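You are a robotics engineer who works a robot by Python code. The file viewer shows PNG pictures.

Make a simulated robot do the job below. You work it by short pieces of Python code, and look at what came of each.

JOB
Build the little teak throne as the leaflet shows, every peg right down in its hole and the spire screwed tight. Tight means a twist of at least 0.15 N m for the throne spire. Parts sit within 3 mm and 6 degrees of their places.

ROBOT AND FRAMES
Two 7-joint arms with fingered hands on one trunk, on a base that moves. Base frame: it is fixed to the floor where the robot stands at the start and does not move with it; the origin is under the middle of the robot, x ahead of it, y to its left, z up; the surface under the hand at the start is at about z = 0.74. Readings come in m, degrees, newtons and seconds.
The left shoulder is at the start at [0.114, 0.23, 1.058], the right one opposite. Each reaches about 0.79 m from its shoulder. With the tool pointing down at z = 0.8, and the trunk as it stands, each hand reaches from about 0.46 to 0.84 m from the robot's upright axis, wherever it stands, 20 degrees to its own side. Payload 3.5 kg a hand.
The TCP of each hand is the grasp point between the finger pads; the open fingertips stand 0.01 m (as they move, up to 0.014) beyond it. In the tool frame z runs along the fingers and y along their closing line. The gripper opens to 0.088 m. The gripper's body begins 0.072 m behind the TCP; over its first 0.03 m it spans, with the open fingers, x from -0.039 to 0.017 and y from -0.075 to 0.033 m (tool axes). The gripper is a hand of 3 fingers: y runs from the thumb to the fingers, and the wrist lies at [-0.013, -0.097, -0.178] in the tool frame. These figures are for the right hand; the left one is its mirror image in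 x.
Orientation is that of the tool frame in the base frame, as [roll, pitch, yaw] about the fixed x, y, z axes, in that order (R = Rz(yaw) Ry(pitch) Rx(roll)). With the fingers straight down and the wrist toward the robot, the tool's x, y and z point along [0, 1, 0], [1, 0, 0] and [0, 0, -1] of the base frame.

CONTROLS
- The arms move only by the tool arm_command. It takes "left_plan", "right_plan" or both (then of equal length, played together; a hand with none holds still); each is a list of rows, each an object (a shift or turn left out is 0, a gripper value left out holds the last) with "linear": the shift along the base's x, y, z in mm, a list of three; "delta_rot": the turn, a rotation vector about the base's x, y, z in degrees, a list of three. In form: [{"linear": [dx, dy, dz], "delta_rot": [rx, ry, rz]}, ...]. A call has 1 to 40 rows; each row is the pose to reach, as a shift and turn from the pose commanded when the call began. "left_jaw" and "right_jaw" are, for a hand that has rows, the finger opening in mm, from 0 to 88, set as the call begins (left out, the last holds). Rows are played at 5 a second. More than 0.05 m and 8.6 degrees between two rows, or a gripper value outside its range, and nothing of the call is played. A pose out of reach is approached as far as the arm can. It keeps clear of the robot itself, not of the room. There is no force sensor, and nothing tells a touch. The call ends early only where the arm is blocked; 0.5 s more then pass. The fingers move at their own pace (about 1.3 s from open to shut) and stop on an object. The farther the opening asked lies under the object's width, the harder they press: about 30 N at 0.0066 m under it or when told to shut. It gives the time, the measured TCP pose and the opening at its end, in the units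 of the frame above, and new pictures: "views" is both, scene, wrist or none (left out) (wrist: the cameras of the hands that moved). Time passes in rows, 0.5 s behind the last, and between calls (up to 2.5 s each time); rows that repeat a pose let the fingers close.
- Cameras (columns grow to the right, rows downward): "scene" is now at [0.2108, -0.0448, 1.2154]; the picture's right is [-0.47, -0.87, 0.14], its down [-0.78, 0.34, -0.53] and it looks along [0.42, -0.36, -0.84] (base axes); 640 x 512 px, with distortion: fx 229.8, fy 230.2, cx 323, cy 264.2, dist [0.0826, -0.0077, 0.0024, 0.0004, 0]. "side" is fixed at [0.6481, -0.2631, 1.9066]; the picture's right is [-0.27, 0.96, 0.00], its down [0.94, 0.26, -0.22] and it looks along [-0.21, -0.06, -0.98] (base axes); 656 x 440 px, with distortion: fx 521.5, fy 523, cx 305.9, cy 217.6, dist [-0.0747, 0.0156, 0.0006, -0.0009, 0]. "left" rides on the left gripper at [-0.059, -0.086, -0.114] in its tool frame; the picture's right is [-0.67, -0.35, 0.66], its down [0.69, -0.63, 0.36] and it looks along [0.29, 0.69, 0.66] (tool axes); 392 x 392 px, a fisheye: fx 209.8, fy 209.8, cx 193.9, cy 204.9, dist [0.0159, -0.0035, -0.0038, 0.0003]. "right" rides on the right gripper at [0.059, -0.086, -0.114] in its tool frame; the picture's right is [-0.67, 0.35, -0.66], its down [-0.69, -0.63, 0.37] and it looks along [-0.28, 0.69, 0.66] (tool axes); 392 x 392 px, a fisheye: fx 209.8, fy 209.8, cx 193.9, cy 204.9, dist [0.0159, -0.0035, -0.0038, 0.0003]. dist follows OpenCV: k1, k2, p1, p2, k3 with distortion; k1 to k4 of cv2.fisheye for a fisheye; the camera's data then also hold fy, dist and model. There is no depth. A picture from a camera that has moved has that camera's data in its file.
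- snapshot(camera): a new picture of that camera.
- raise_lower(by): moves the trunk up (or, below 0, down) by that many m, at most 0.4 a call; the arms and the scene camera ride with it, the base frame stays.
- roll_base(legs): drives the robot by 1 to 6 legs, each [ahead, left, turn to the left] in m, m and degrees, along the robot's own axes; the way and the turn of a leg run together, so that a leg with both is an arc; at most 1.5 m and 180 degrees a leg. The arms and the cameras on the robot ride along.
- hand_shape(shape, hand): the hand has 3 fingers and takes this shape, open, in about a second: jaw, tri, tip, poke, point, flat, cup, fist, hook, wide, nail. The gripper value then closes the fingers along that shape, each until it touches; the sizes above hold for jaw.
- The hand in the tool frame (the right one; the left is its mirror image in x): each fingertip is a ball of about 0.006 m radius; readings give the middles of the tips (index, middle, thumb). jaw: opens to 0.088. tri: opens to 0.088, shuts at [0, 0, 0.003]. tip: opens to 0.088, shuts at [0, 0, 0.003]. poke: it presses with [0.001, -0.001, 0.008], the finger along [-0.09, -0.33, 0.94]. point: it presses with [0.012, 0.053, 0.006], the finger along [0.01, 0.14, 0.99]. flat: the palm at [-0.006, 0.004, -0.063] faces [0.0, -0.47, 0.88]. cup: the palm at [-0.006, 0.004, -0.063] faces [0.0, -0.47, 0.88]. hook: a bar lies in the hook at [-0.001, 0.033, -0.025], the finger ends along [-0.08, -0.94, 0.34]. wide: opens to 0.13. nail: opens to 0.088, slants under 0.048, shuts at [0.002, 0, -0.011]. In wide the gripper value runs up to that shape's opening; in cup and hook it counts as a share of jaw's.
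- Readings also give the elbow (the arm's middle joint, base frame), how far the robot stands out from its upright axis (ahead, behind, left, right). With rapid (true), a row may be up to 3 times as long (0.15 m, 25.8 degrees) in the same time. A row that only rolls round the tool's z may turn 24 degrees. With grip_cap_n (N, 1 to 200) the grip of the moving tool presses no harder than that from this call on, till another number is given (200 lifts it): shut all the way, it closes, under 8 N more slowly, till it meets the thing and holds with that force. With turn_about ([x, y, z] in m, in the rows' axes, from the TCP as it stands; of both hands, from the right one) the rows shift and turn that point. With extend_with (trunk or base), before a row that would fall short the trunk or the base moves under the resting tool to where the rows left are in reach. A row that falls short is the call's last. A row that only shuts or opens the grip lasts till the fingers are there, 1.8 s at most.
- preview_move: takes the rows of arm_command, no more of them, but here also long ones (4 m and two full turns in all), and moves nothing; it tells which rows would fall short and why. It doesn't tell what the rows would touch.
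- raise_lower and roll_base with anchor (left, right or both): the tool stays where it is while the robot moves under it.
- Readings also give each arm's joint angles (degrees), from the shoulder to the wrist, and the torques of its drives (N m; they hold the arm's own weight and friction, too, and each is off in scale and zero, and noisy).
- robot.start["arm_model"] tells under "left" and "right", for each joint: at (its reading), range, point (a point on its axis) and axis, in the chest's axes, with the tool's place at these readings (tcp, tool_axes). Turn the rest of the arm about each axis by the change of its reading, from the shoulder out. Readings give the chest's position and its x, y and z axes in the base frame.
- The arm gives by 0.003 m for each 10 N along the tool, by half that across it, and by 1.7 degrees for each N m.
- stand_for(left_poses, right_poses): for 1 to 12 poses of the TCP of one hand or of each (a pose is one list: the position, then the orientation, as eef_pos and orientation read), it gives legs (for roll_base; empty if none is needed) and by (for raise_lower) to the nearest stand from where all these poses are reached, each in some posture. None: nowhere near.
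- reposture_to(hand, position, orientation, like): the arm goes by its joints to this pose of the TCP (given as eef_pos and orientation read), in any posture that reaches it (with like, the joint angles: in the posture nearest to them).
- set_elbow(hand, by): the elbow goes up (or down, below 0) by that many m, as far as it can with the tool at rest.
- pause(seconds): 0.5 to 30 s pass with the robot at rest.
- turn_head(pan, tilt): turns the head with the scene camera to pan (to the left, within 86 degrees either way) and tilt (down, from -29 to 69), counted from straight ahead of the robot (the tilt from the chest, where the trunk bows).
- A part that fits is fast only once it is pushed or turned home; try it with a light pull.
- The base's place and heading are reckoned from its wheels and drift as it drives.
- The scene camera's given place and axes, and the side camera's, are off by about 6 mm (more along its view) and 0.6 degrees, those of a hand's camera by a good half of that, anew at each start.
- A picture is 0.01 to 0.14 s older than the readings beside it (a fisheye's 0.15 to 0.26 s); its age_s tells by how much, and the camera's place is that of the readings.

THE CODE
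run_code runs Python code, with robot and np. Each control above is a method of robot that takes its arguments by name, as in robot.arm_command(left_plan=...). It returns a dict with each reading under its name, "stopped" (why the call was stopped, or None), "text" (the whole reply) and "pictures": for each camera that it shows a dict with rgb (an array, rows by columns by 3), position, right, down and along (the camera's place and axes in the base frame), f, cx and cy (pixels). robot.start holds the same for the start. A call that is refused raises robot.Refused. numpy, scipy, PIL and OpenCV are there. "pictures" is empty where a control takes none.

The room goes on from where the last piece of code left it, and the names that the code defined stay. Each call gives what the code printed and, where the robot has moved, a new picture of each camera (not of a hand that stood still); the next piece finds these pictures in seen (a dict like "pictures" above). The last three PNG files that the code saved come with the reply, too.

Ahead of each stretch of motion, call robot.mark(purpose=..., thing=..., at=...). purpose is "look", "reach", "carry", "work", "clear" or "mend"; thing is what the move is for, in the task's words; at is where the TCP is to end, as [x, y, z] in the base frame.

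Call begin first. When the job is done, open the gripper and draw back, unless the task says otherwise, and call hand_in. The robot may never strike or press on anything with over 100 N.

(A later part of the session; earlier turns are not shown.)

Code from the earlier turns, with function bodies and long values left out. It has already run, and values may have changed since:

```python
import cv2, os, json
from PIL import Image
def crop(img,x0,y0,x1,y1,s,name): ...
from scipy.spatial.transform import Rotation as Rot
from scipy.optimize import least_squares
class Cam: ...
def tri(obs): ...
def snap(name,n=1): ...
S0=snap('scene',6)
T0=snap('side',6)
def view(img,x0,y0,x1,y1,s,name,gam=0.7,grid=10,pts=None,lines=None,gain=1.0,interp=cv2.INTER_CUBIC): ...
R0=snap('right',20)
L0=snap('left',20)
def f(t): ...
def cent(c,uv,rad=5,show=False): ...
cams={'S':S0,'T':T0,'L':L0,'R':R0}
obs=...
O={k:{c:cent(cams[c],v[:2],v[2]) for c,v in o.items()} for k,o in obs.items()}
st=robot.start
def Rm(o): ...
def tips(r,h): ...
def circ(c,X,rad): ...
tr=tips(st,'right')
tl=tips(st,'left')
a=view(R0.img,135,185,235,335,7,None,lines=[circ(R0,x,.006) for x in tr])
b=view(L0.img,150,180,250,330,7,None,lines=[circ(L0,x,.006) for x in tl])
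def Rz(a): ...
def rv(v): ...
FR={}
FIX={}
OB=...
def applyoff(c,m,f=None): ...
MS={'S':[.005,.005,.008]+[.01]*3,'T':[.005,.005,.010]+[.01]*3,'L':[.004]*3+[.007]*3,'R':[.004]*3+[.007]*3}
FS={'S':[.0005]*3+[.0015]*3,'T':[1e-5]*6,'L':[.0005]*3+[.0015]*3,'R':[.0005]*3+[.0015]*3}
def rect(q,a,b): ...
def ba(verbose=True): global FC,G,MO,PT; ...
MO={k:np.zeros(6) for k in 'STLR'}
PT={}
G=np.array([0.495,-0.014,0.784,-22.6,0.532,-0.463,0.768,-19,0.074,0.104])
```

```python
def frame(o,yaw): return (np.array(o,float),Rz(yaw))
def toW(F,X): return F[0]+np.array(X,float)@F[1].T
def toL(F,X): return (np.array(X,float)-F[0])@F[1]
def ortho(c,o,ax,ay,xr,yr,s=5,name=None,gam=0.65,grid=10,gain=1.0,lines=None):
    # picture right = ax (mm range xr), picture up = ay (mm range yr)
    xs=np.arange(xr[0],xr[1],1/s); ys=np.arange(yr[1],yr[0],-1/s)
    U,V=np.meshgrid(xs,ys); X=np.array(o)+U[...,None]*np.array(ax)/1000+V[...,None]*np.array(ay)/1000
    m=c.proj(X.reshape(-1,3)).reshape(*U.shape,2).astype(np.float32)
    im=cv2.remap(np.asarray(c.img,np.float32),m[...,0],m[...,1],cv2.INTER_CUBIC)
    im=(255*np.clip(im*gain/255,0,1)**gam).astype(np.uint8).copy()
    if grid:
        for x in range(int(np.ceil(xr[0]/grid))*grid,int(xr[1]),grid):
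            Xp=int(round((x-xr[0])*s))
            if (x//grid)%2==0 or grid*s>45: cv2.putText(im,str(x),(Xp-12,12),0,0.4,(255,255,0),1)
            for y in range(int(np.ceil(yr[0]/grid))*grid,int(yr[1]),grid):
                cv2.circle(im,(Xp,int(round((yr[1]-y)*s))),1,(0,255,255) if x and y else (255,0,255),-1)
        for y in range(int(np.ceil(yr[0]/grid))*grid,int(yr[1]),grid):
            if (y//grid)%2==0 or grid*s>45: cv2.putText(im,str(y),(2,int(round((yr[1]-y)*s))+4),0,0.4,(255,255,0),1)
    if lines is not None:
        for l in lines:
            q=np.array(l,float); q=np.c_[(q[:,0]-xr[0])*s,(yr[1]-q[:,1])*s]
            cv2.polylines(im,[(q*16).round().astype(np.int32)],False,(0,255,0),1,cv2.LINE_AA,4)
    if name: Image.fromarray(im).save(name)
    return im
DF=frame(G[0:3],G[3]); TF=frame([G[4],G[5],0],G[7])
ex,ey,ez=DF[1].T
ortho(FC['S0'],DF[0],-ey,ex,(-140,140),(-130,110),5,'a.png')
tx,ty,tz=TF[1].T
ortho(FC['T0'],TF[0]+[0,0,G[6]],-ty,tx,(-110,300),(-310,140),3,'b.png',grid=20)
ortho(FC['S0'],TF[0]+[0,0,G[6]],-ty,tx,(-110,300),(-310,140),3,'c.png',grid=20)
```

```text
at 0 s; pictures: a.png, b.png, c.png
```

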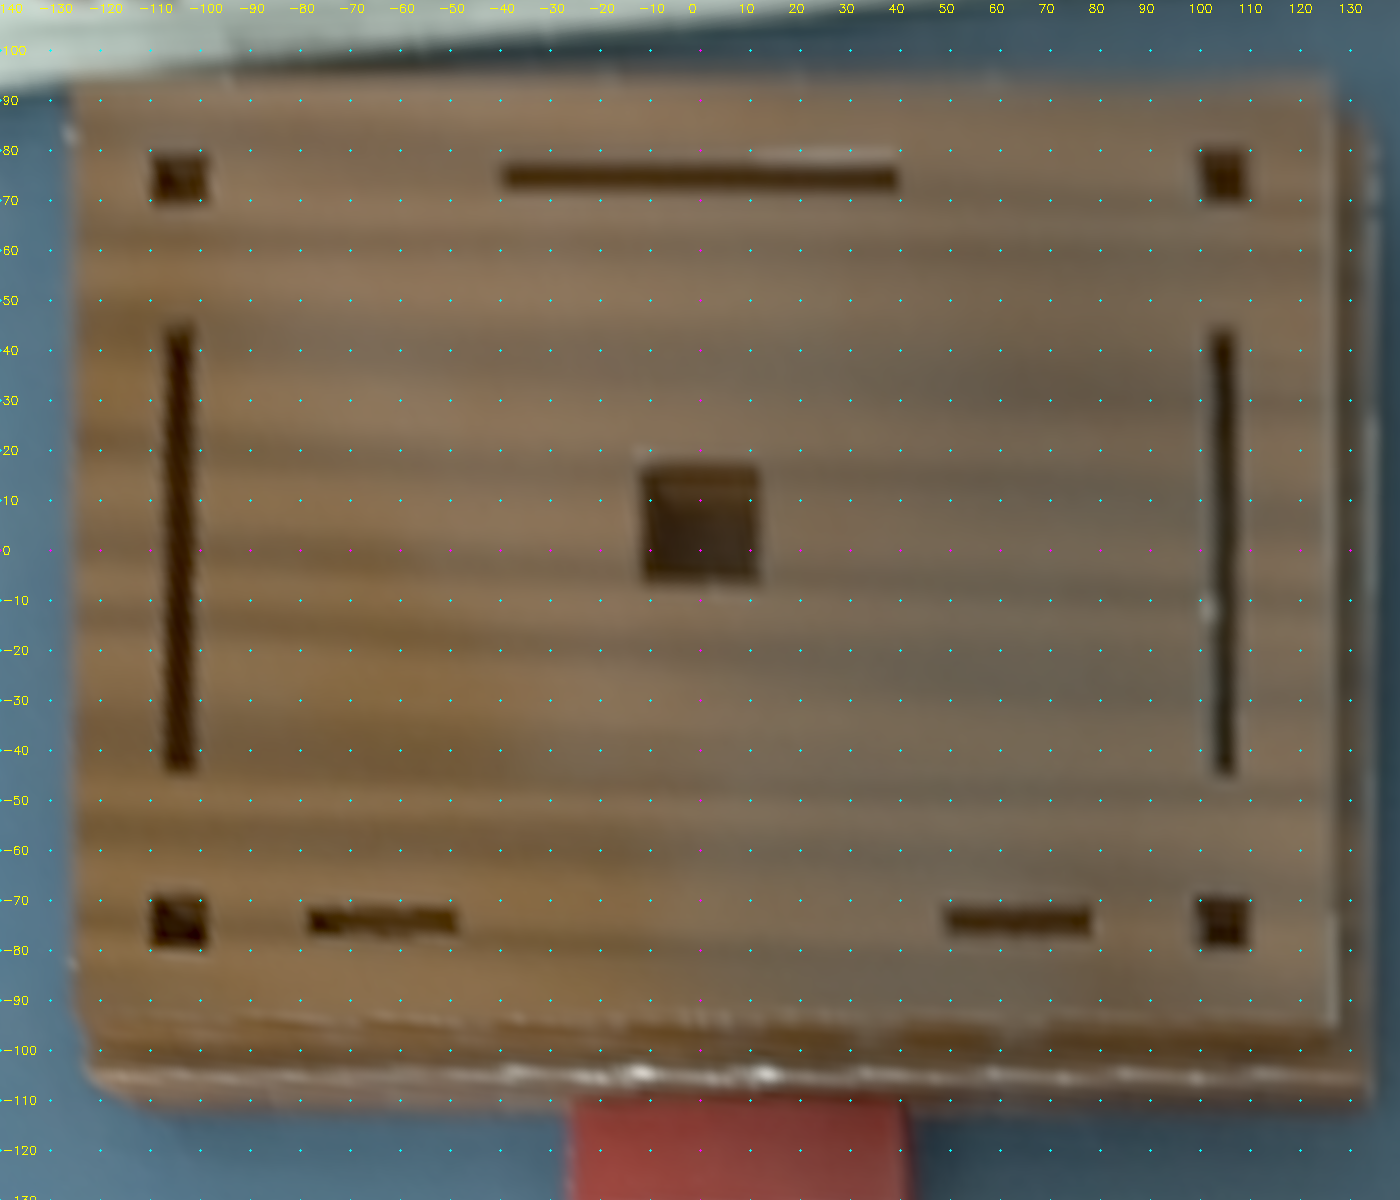

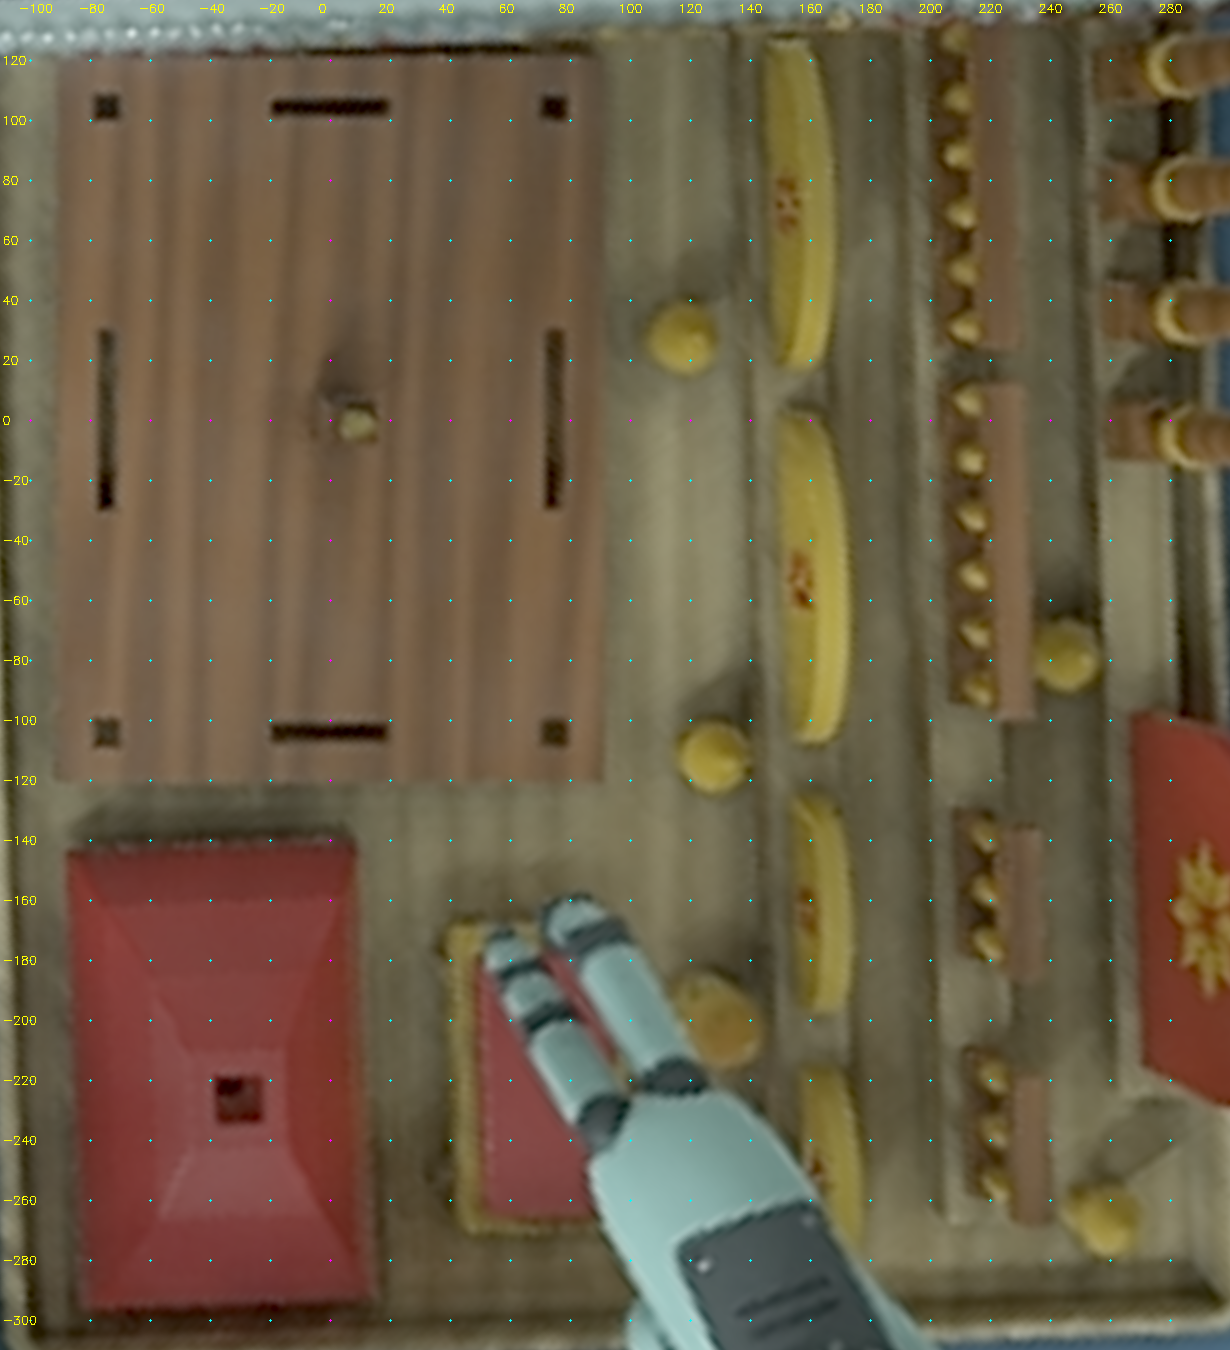

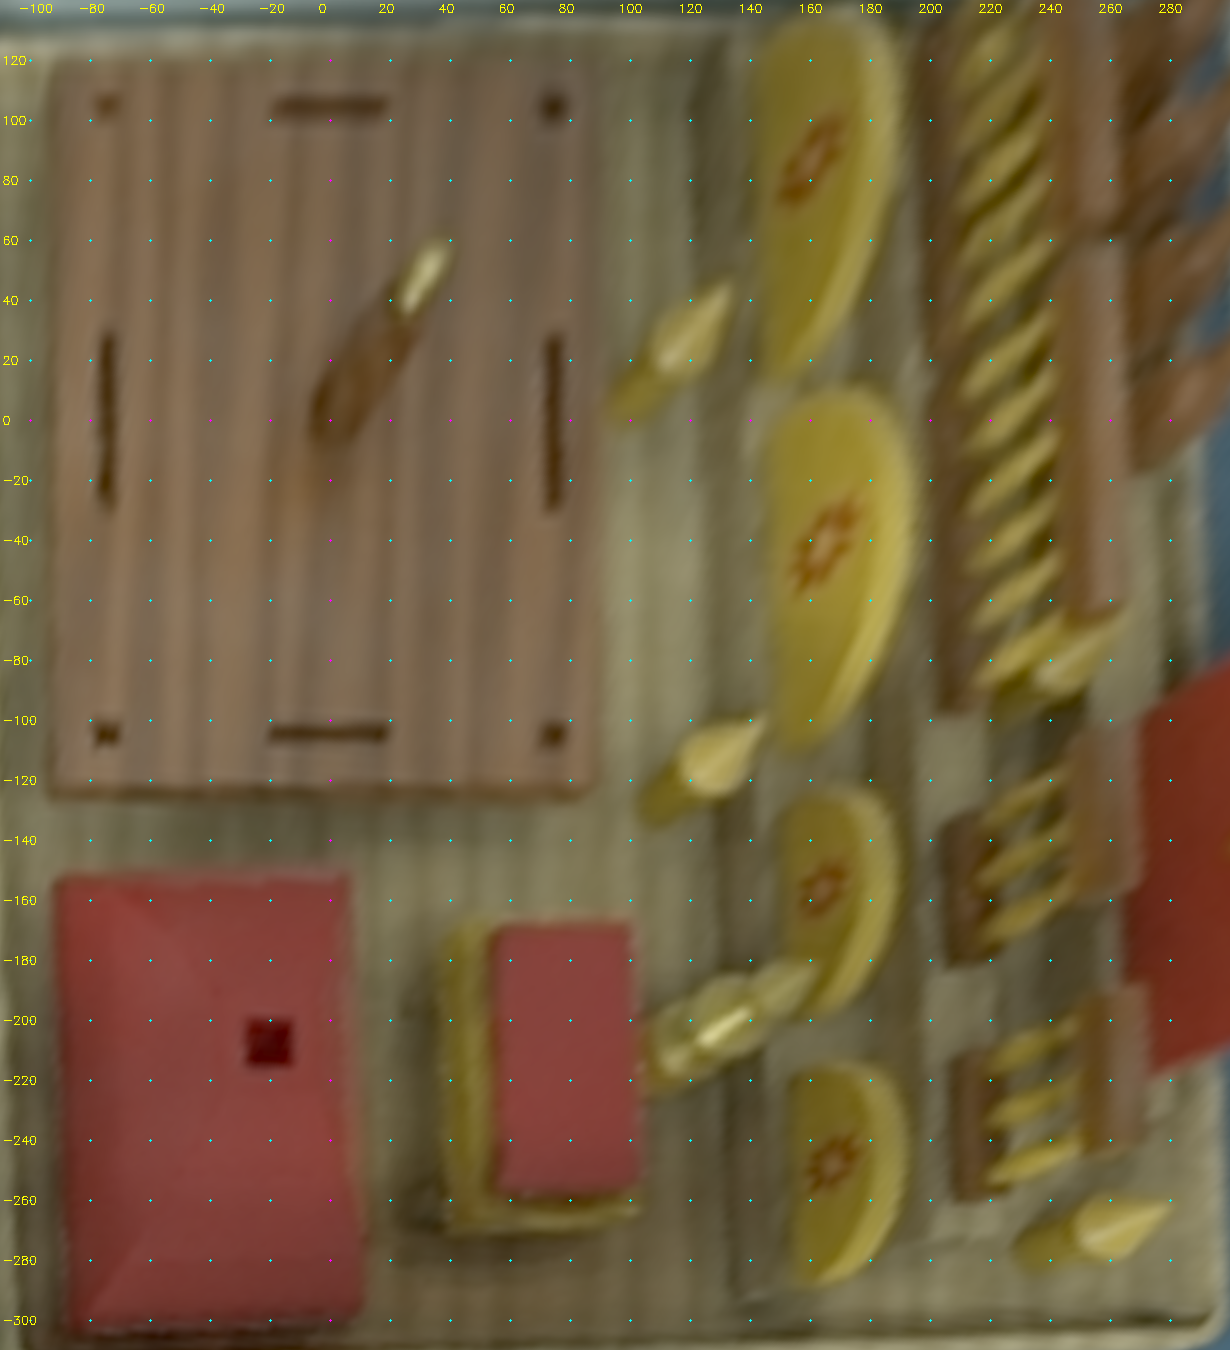

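```python
S,T,R,L=FC['S0'],FC['T0'],FC['R0'],FC['L0']
def t3(name,F=None,**kw):
    cs={'S':S,'T':T,'R':R,'L':L}
    X,e=tri([(cs[k],np.array(v,float)) for k,v in kw.items()])
    print(name,X,'tray',np.round(toL(F or TF,X)*1000,1),e); return X
t3('back flower',S=(503.8,238.2),T=(173.5,124),R=(176.5,378))
t3('crestL1 fl',S=(416,188.5),T=(157,241.5))
t3('crestL2 fl',S=(433.3,218.8),T=(189.8,195))
t3('crestS1 fl',S=(451.5,251.7),T=(218.3,156))
t3('pillar tip1',S=(507.8,156),T=(112,164),R=(253.5,329.3))
t3('pillar tip2',S=(498.2,145.8),T=(99,179.5),R=(260,315.5))
t3('pillar tip3',S=(489,136.8),T=(86.5,196),R=(266,302.5))
t3('pillar tip4',S=(480.5,128),T=(74.5,212.5),R=(271,290.5))
t3('stud top',S=(381.2,196),T=(228.6,250.8),R=(151,237))
t3('cap1 tip',S=(412.5,198),T=(180.5,233.5))
t3('cap2 tip',S=(435.5,235),T=(214.5,180.3))
t3('cap4 tip',S=(516.8,284.5),T=(209.3,95))
t3('table FR',S=(554.8,317.5),T=(200,60))
t3('table FL',S=(70,410),T=(543,266),L=(243,388))
t3('tray FL',S=(367,325),T=(350.5,166))
t3('tray FR',S=(533,300),T=(204,79))
t3('tray BL',S=(325.5,181),R=(153,182.5),L=(349.5,150))
t3('leaf TR',S=(316.8,86.6),R=(192,108),L=(316,99.5))
t3('leaf BR',S=(316.6,228.6),T=(308,287),R=(88,188),L=(365,216))
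t3('leaf BL',S=(131.6,239.2),R=(35.5,74.5),L=(225.5,281))
t3('bar mount R',S=(471.5,130),T=(50,208))
view(T.img,0,0,656,440,2.4,'a.png',grid=20)
view(S.img,0,0,640,512,2.4,'b.png',grid=20)
```

```text
back flower [ 0.2988 -0.6623  0.8196] tray [-157.8 -270.2  819.6] [array([-0.1, -0.2]), array([-0.2, -0.2]), array([-0.3,  0. ])]
crestL1 fl [ 0.5556 -0.6233  0.783 ] tray [  71.7 -148.6  783. ] [array([-0., -0.]), array([-0., -0.])]
crestL2 fl [ 0.4373 -0.5861  0.7825] tray [ -52.3 -152.5  782.5] [array([0.1, 0. ]), array([0.1, 0.1])]
crestS1 fl [ 0.3326 -0.5532  0.7786] tray [-161.9 -156.   778.6] [array([0.1, 0. ]), array([0. , 0.1])]
pillar tip1 [ 0.4447 -0.712   0.9345] tray [  -3.7 -268.9  934.5] [array([-1.1, -0.1]), array([-0.4, -1.3]), array([-0.2, -0.2])]
pillar tip2 [ 0.4824 -0.7249  0.9347] tray [  36.1 -268.6  934.7] [array([-0.7,  0.1]), array([-0.2, -0.6]), array([ 0.1, -0. ])]
pillar tip3 [ 0.5205 -0.737   0.9348] tray [  76.1 -267.4  934.8] [array([-0.4, -0.2]), array([-0.2, -0.4]), array([-0.2,  0.1])]
pillar tip4 [ 0.5581 -0.7474  0.9358] tray [ 115.  -264.8  935.8] [array([-0.1, -0.3]), array([-0.1, -0.1]), array([-0.2,  0.2])]
stud top [ 0.5367 -0.459   0.8201] tray [ -0.5   0.3 820.1] [array([-0.1,  0.4]), array([ 0.1, -0.2]), array([ 0.6, -0.3])]
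cap1 tip [ 0.5245 -0.5789  0.7866] tray [  27.6 -116.9  786.6] [array([-0.5, -0. ]), array([-0.3, -0.5])]
cap2 tip [ 0.3897 -0.5434  0.7863] tray [-111.3 -127.9  786.3] [array([-0.7, -0.1]), array([-0.2, -0.7])]
cap4 tip [ 0.1981 -0.6167  0.7869] tray [-268.  -260.4  786.9] [array([-0.3, -0.1]), array([-0. , -0.3])]
table FR [ 0.0991 -0.6811  0.7426] tray [-340.1 -353.9  742.6] [array([0.7, 0.2]), array([0. , 0.5])]
table FL [0.3768 0.2178 0.7522] tray [-375.   586.3  752.2] [array([-0. ,  0.2]), array([-0.2, -0. ]), array([-0.2,  0. ])]
tray FL [ 0.2713 -0.2562  0.7572] tray [-318.   104.   757.2] [array([1.6, 0.4]), array([0.7, 1.3])]
tray FR [ 0.1528 -0.6494  0.7617] tray [-300.  -306.2  761.7] [array([0.3, 0.1]), array([0. , 0.2])]
tray BL [ 0.7054 -0.3921  0.7607] tray [136.7 119.2 760.7] [array([ 0.2, -0. ]), array([-0.5,  0.1]), array([-0.2, -0.4])]
leaf TR [ 0.6965 -0.3251  1.0064] tray [ 106.1  179.5 1006.4] [array([-0.3,  0.1]), array([-0., -0.]), array([ 0.2, -0.2])]
leaf BR [ 0.5582 -0.282   0.7467] tray [-38.7 174.4 746.7] [array([-0.8, -0.3]), array([-0.7, -0.9]), array([-0.1,  0.3]), array([-0.4,  0. ])]
leaf BL [0.6778 0.1151 0.7515] tray [-56.9 588.8 751.5] [array([-0.1, -0.7]), array([-0.3,  0.5]), array([-0.3,  0.2])]
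bar mount R [ 0.5773 -0.7932  0.9148] tray [ 148.3 -301.7  914.8] [array([ 9.1, -0.7]), array([ 4.3, 10. ])]
at 0 s; pictures: a.png, b.png
```

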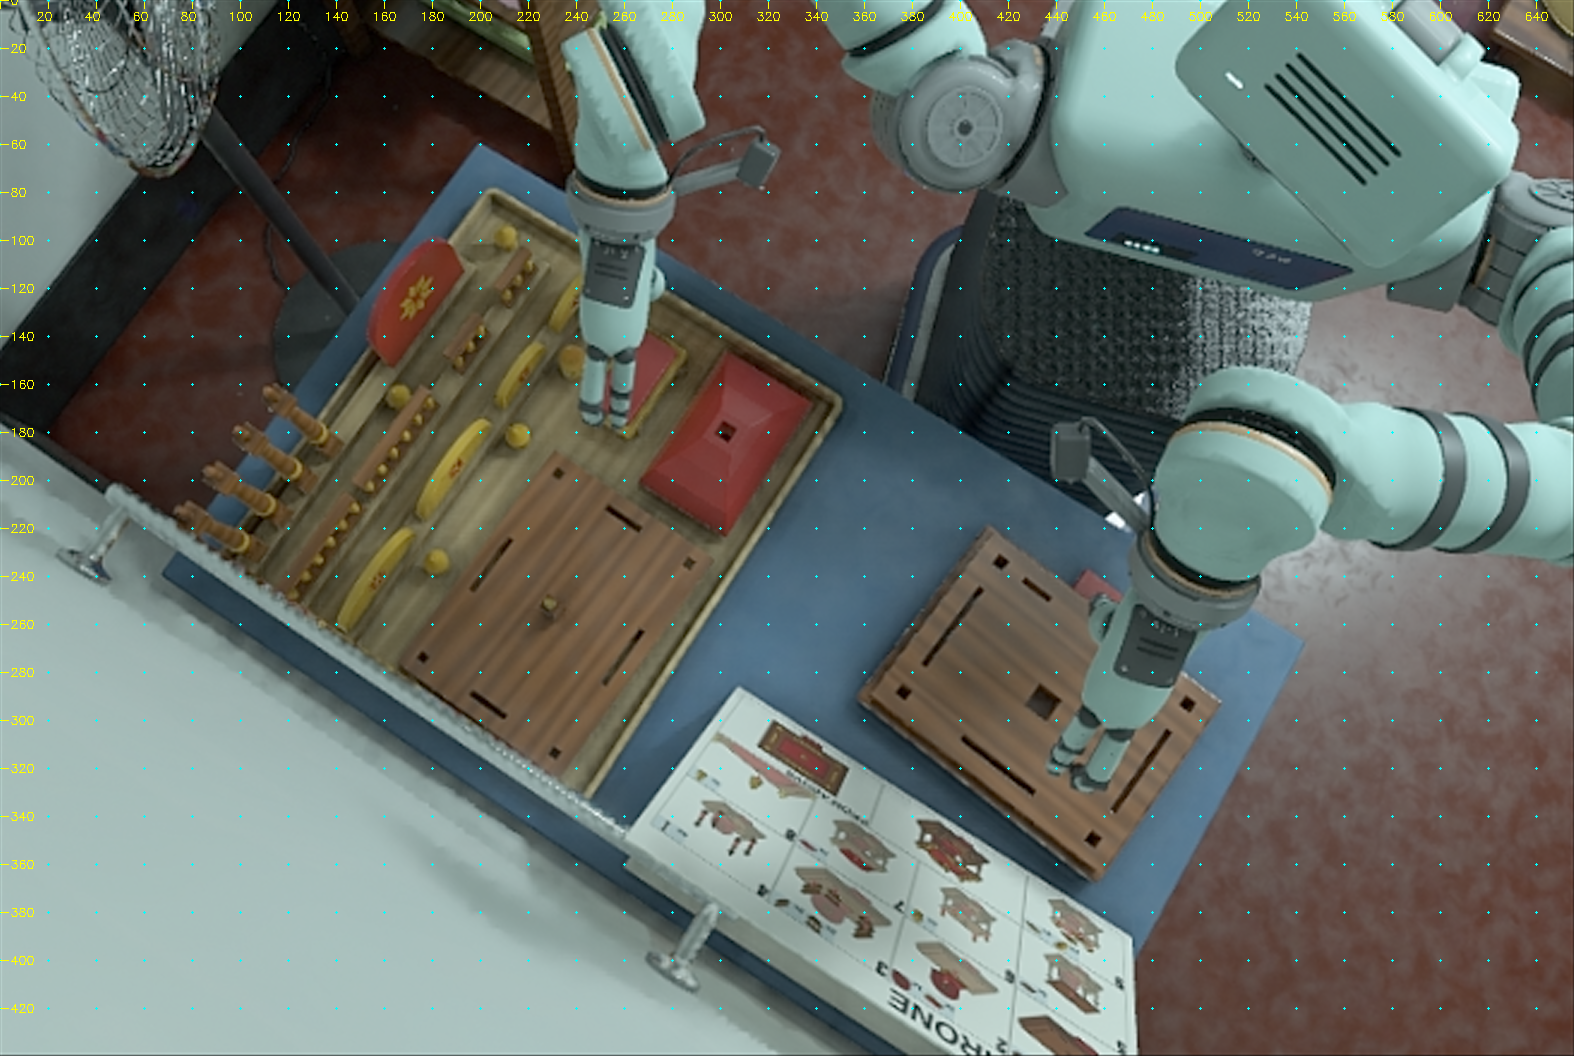

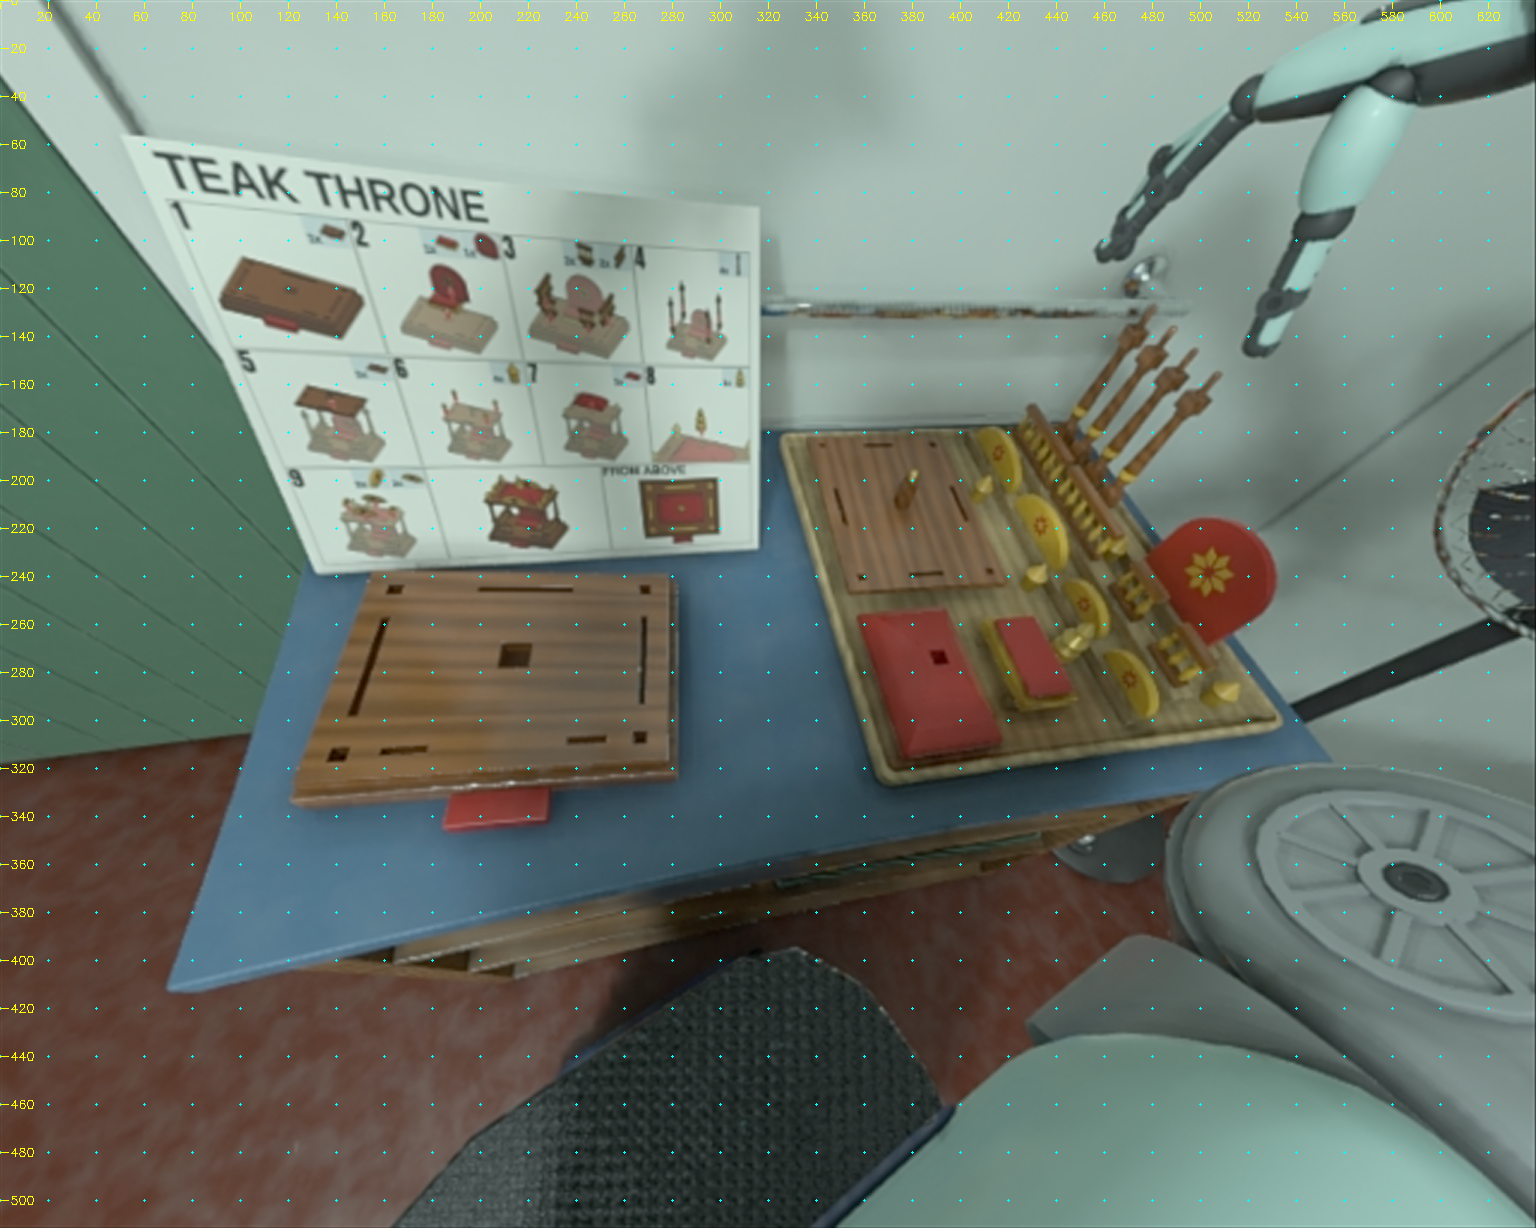

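```python
def plane(c,a,b):
    d=c.ray([a,b]); n=np.cross(d[0],d[1]); return n/np.linalg.norm(n),c.p
n1,p1=plane(S,(322,127.5),(493,128)); 
for uv in ((48,205),(150,274),(258,346)):
    d=T.ray(uv)[0]; t=(p1-T.p)@n1/(d@n1); X=T.p+t*d; print('bar',X,toL(TF,X))
t3('mount',S=(477,113.5),T=(35,235.5))
t3('fan',S=(600,222),T=(62,72))
AM=st['arm_model']
def chest(r): return np.array(r['chest position']),np.array(r['chest axes']).T
def orth(R):
    u,_,vt=np.linalg.svd(R); return u@vt
def rod(a,t):
    K=np.array([[0,-a[2],a[1]],[a[2],0,-a[0]],[-a[1],a[0],0]]); return np.eye(3)+np.sin(t)*K+(1-np.cos(t))*K@K
class Arm:
    def __init__(s,h):
        m=AM[h]; s.h=h; s.at=np.array(m['at']); s.rg=np.array(m['range']); s.pt=np.array(m['point']); s.ax=np.array(m['axis']); s.ax/=np.linalg.norm(s.ax,axis=1)[:,None]
        s.tcp=np.array(m['tcp']); s.R0=orth(np.array(m['tool_axes']).T)
    def fk(s,q,ch):
        Rc=orth(ch[1]); p=ch[0].copy(); Rr=Rc.copy(); P=[];A=[]
        for i in range(7):
            P.append(p+Rr@s.pt[i]); A.append(Rr@s.ax[i])
            Ri=rod(s.ax[i],np.radians(q[i]-s.at[i])); p=p+Rr@(s.pt[i]-Ri@s.pt[i]); Rr=Rr@Ri
        return p+Rr@s.tcp,Rr@s.R0,np.array(P),np.array(A)
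    def jac(s,q,ch):
        x,Rr,P,A=s.fk(q,ch); return np.vstack([np.cross(A,x-P).T,A.T]),x,Rr
    def ik(s,X,Rt,q0,ch,it=60,mar=3):
        q=np.array(q0,float)
        for k in range(it):
            J,x,Rr=s.jac(q,ch); e=np.r_[X-x,0.3*Rot.from_matrix(Rt@Rr.T).as_rotvec()]; J[3:]*=0.3
            if np.linalg.norm(e)<3e-4: break
            free=np.ones(7,bool)
            for rep in range(3):
                Jf=J*free; dq=Jf.T@np.linalg.solve(Jf@Jf.T+1e-3*np.eye(6)*min(1,np.linalg.norm(e)*10+.05),e)
                hit=((q<=s.rg[:,0]+mar+1e-6)&(dq<0))|((q>=s.rg[:,1]-mar-1e-6)&(dq>0))
                if not (hit&free).any(): break
                free&=~hit
            dq=np.degrees(dq); dq*=min(1,20/np.abs(dq).max()); q=np.clip(q+dq,s.rg[:,0]+mar,s.rg[:,1]-mar)
        return q,np.linalg.norm(e)
AR=Arm('right'); AL=Arm('left'); ch0=chest(st)
for A,h in ((AR,'right'),(AL,'left')):
    x,Rr,Pj,Aj=A.fk(st[h+'_joint angles'],ch0); print(x,st[h+'_eef_pos']); print(Pj); print(np.linalg.norm(np.diff(Pj,axis=0),axis=1)); print(Rr.T@(Pj[5]-x),Rr.T@(Pj[6]-x),Rr.T@Aj[6])
def Rt(yaw,lean=0,side=0):
    # tool down, tool y at azimuth yaw; lean: about tool x (positive: fingers point toward +y), side: about tool y
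    R0=Rz(yaw)@np.array([[0,1,0],[1,0,0],[0,0,-1.]])
    return R0@Rot.from_euler('x',-lean,degrees=True).as_matrix()@Rot.from_euler('y',side,degrees=True).as_matrix()
def eul(Rr): return Rot.from_matrix(Rr).as_euler('xyz',degrees=True)
print(eul(Rt(0)))
```

```text
bar [ 0.5572 -0.8092  0.9253] [ 0.1346 -0.3235  0.9253]
bar [ 0.63   -0.5702  0.9258] [ 0.1243 -0.0738  0.9258]
bar [ 0.7014 -0.3367  0.926 ] [0.1147 0.1701 0.926 ]
mount [ 0.6211 -0.8081  0.9323] tray [ 194.5 -301.3  932.3] [array([ 0.1, -0. ]), array([0. , 0.1])]
fan [ 0.236  -0.9608  0.8166] tray [-118.5 -572.7  816.6] [array([-4.2, -0.5]), array([-0.3, -3.1])]
[ 0.3808 -0.406   1.0889] [0.3836, -0.4089, 1.0846]
[[ 0.0936 -0.1719  1.0294]
 [ 0.1154 -0.2353  1.0366]
 [ 0.0735 -0.2963  1.0883]
 [ 0.0007 -0.445   1.2218]
 [ 0.0922 -0.4502  1.2503]
 [ 0.2833 -0.4187  1.2665]
 [ 0.3166 -0.4187  1.2227]]
[0.0674 0.0903 0.2127 0.096  0.1944 0.055 ]
[-0.0127 -0.0969 -0.1779] [-0.0127 -0.0637 -0.134 ] [0.     0.6017 0.7987]
[ 0.5348 -0.0745  1.17  ] [0.5388, -0.0781, 1.1649]
[[ 0.0936  0.1741  1.0293]
 [ 0.1145  0.2309  1.0592]
 [ 0.1846  0.228   1.116 ]
 [ 0.3464  0.1927  1.2496]
 [ 0.3901  0.1187  1.292 ]
 [ 0.4377 -0.0614  1.3476]
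 [ 0.4709 -0.0615  1.3037]]
[0.0674 0.0903 0.2128 0.0958 0.1944 0.055 ]
[ 0.0127 -0.0968 -0.1778] [ 0.0127 -0.0638 -0.1339] [-0.     -0.6018 -0.7986]
[180.   0.  90.]
at 0 s; pictures: none, as the robot has not moved
```

```python
view(T.img,340,60,560,260,6,'a.png',gam=0.45)
view(S.img,100,320,540,512,3.4,'b.png',gam=0.45,grid=20)
view(L.img,100,280,392,392,5,'c.png',gam=0.45)
for z in (0.15,0.25,0.35):
    print(z,T.onz([(368,160),(385,110),(400,95),(465,216)],z)[:,:2].tolist())
print(toL(TF,[0,0,0]),toL(TF,DF[0]))
print(S.onz([(130,402),(215,408),(330,385),(440,355)],0.0), toL(TF,S.onz([(130,402),(215,408),(330,385),(440,355)],0.0)))
print(toL(TF,S.onz([(72,413),(300,370),(480,337),(554,317)],0.745)))
```

```text
0.15 [[0.02850743622161178, -0.2026158080619362], [-0.1721417000253448, -0.18835295906043692], [-0.24438083462834326, -0.14895406140899276], [0.13446410896730454, 0.17144057989310957]]
0.25 [[0.06398425040028399, -0.20599982138103629], [-0.12521388769292663, -0.19255094975635617], [-0.19333035218410854, -0.15540053775855084], [0.16389400120710207, 0.14670925809320823]]
0.35 [[0.09946106457895632, -0.20938383470013638], [-0.07828607536050847, -0.19674894045227537], [-0.14227986973987383, -0.16184701410810895], [0.19332389344689954, 0.12197793629330689]]
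[-0.6586  0.2563  0.    ] [-0.1843  0.4089  0.7827]
[[ 0.5673  0.4657  0.    ]
 [ 0.3839  0.1964  0.    ]
 [ 0.2214 -0.272   0.    ]
 [ 0.0745 -0.8637  0.    ]] [[-0.277   0.8832  0.    ]
 [-0.3612  0.5684  0.    ]
 [-0.3598  0.0726  0.    ]
 [-0.303  -0.5343  0.    ]]
[[-0.3781  0.5872  0.745 ]
 [-0.3795  0.2541  0.745 ]
 [-0.3646 -0.1414  0.745 ]
 [-0.3387 -0.3484  0.745 ]]
at 0 s; pictures: a.png, b.png, c.png
```

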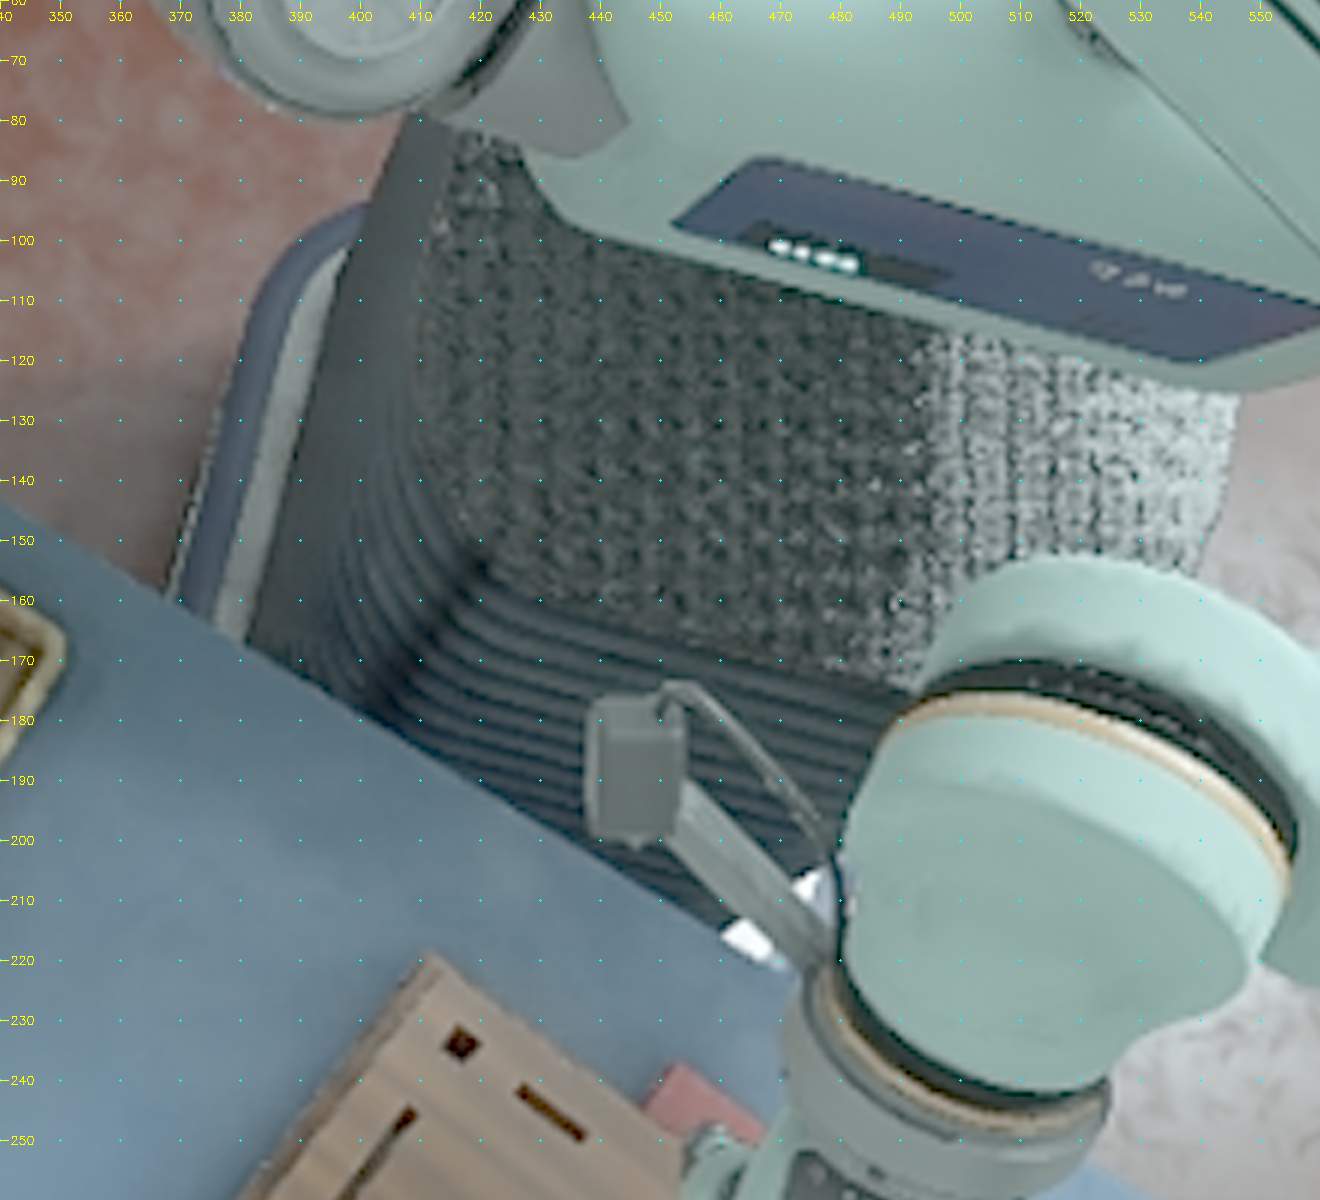

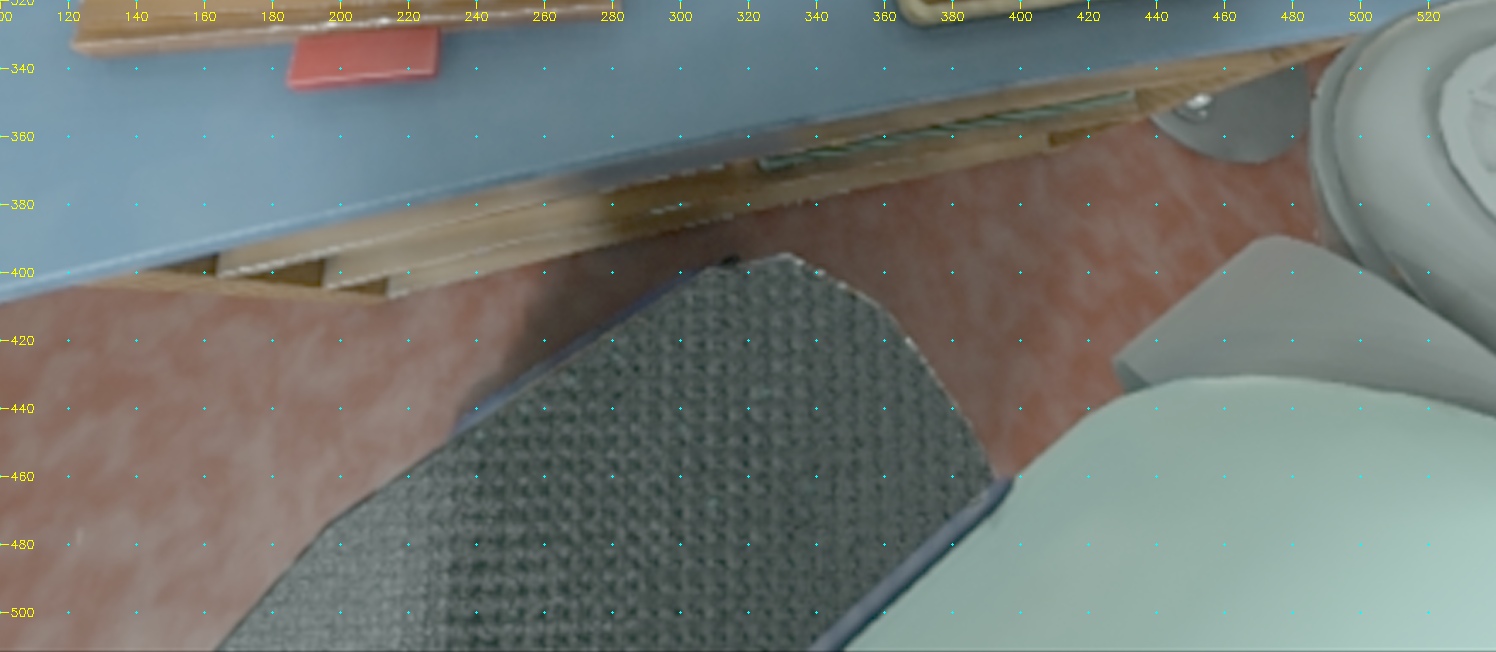

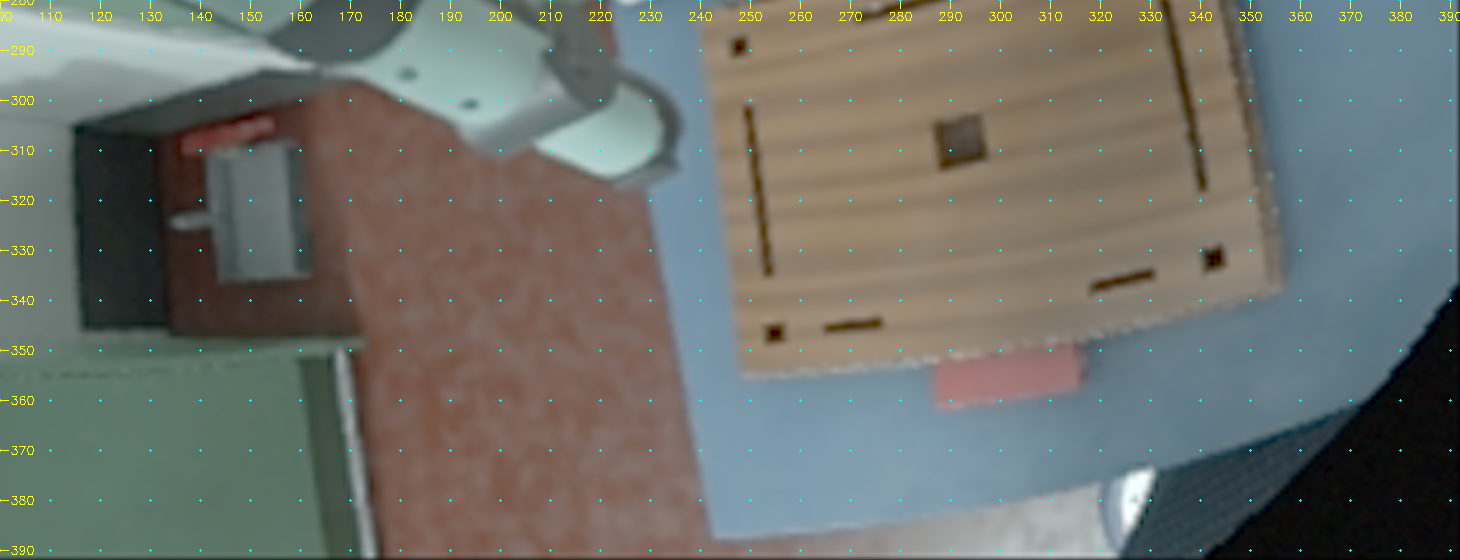

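```python
TF=frame([G[4],G[5],0],-17.5); tx,ty,tz=TF[1].T
for n,X in (('back',[0.2988,-0.6623,0.8196]),('L1',[0.5556,-0.6233,0.783]),('L2',[0.4373,-0.5861,0.7825]),('S1',[0.3326,-0.5532,0.7786]),('p1',[0.4447,-0.712,0.9345]),('p4',[0.5581,-0.7474,0.9358])): print(n,toL(TF,X)*1000)
def vert(c,y,xr,zr,s,name=None): return ortho(c,toW(TF,[0,y/1000,0]),tx,tz,xr,zr,s,name)
a=vert(S,-151,(-310,140),(745,815),3.6); b=vert(T,-151,(-310,140),(745,815),3.6)
c=vert(S,-205,(-310,140),(745,825),3.6); d=vert(T,-205,(-310,140),(745,825),3.6)
Image.fromarray(np.vstack([a,b,c,d])).save('a.png')
vert(S,-267,(-260,140),(745,945),4,'b.png'); vert(R,-267,(-260,140),(745,945),4,'c.png')
```

```text
back [-166.2098 -265.1257  819.6   ]
L1 [  66.9772 -150.7095  783.    ]
L2 [ -57.0338 -150.8047  782.5   ]
S1 [-166.7812 -150.9114  778.6   ]
p1 [ -12.1174 -268.6525  934.5   ]
p4 [ 106.679 -268.314  935.8  ]
at 0 s; pictures: a.png, b.png, c.png
```

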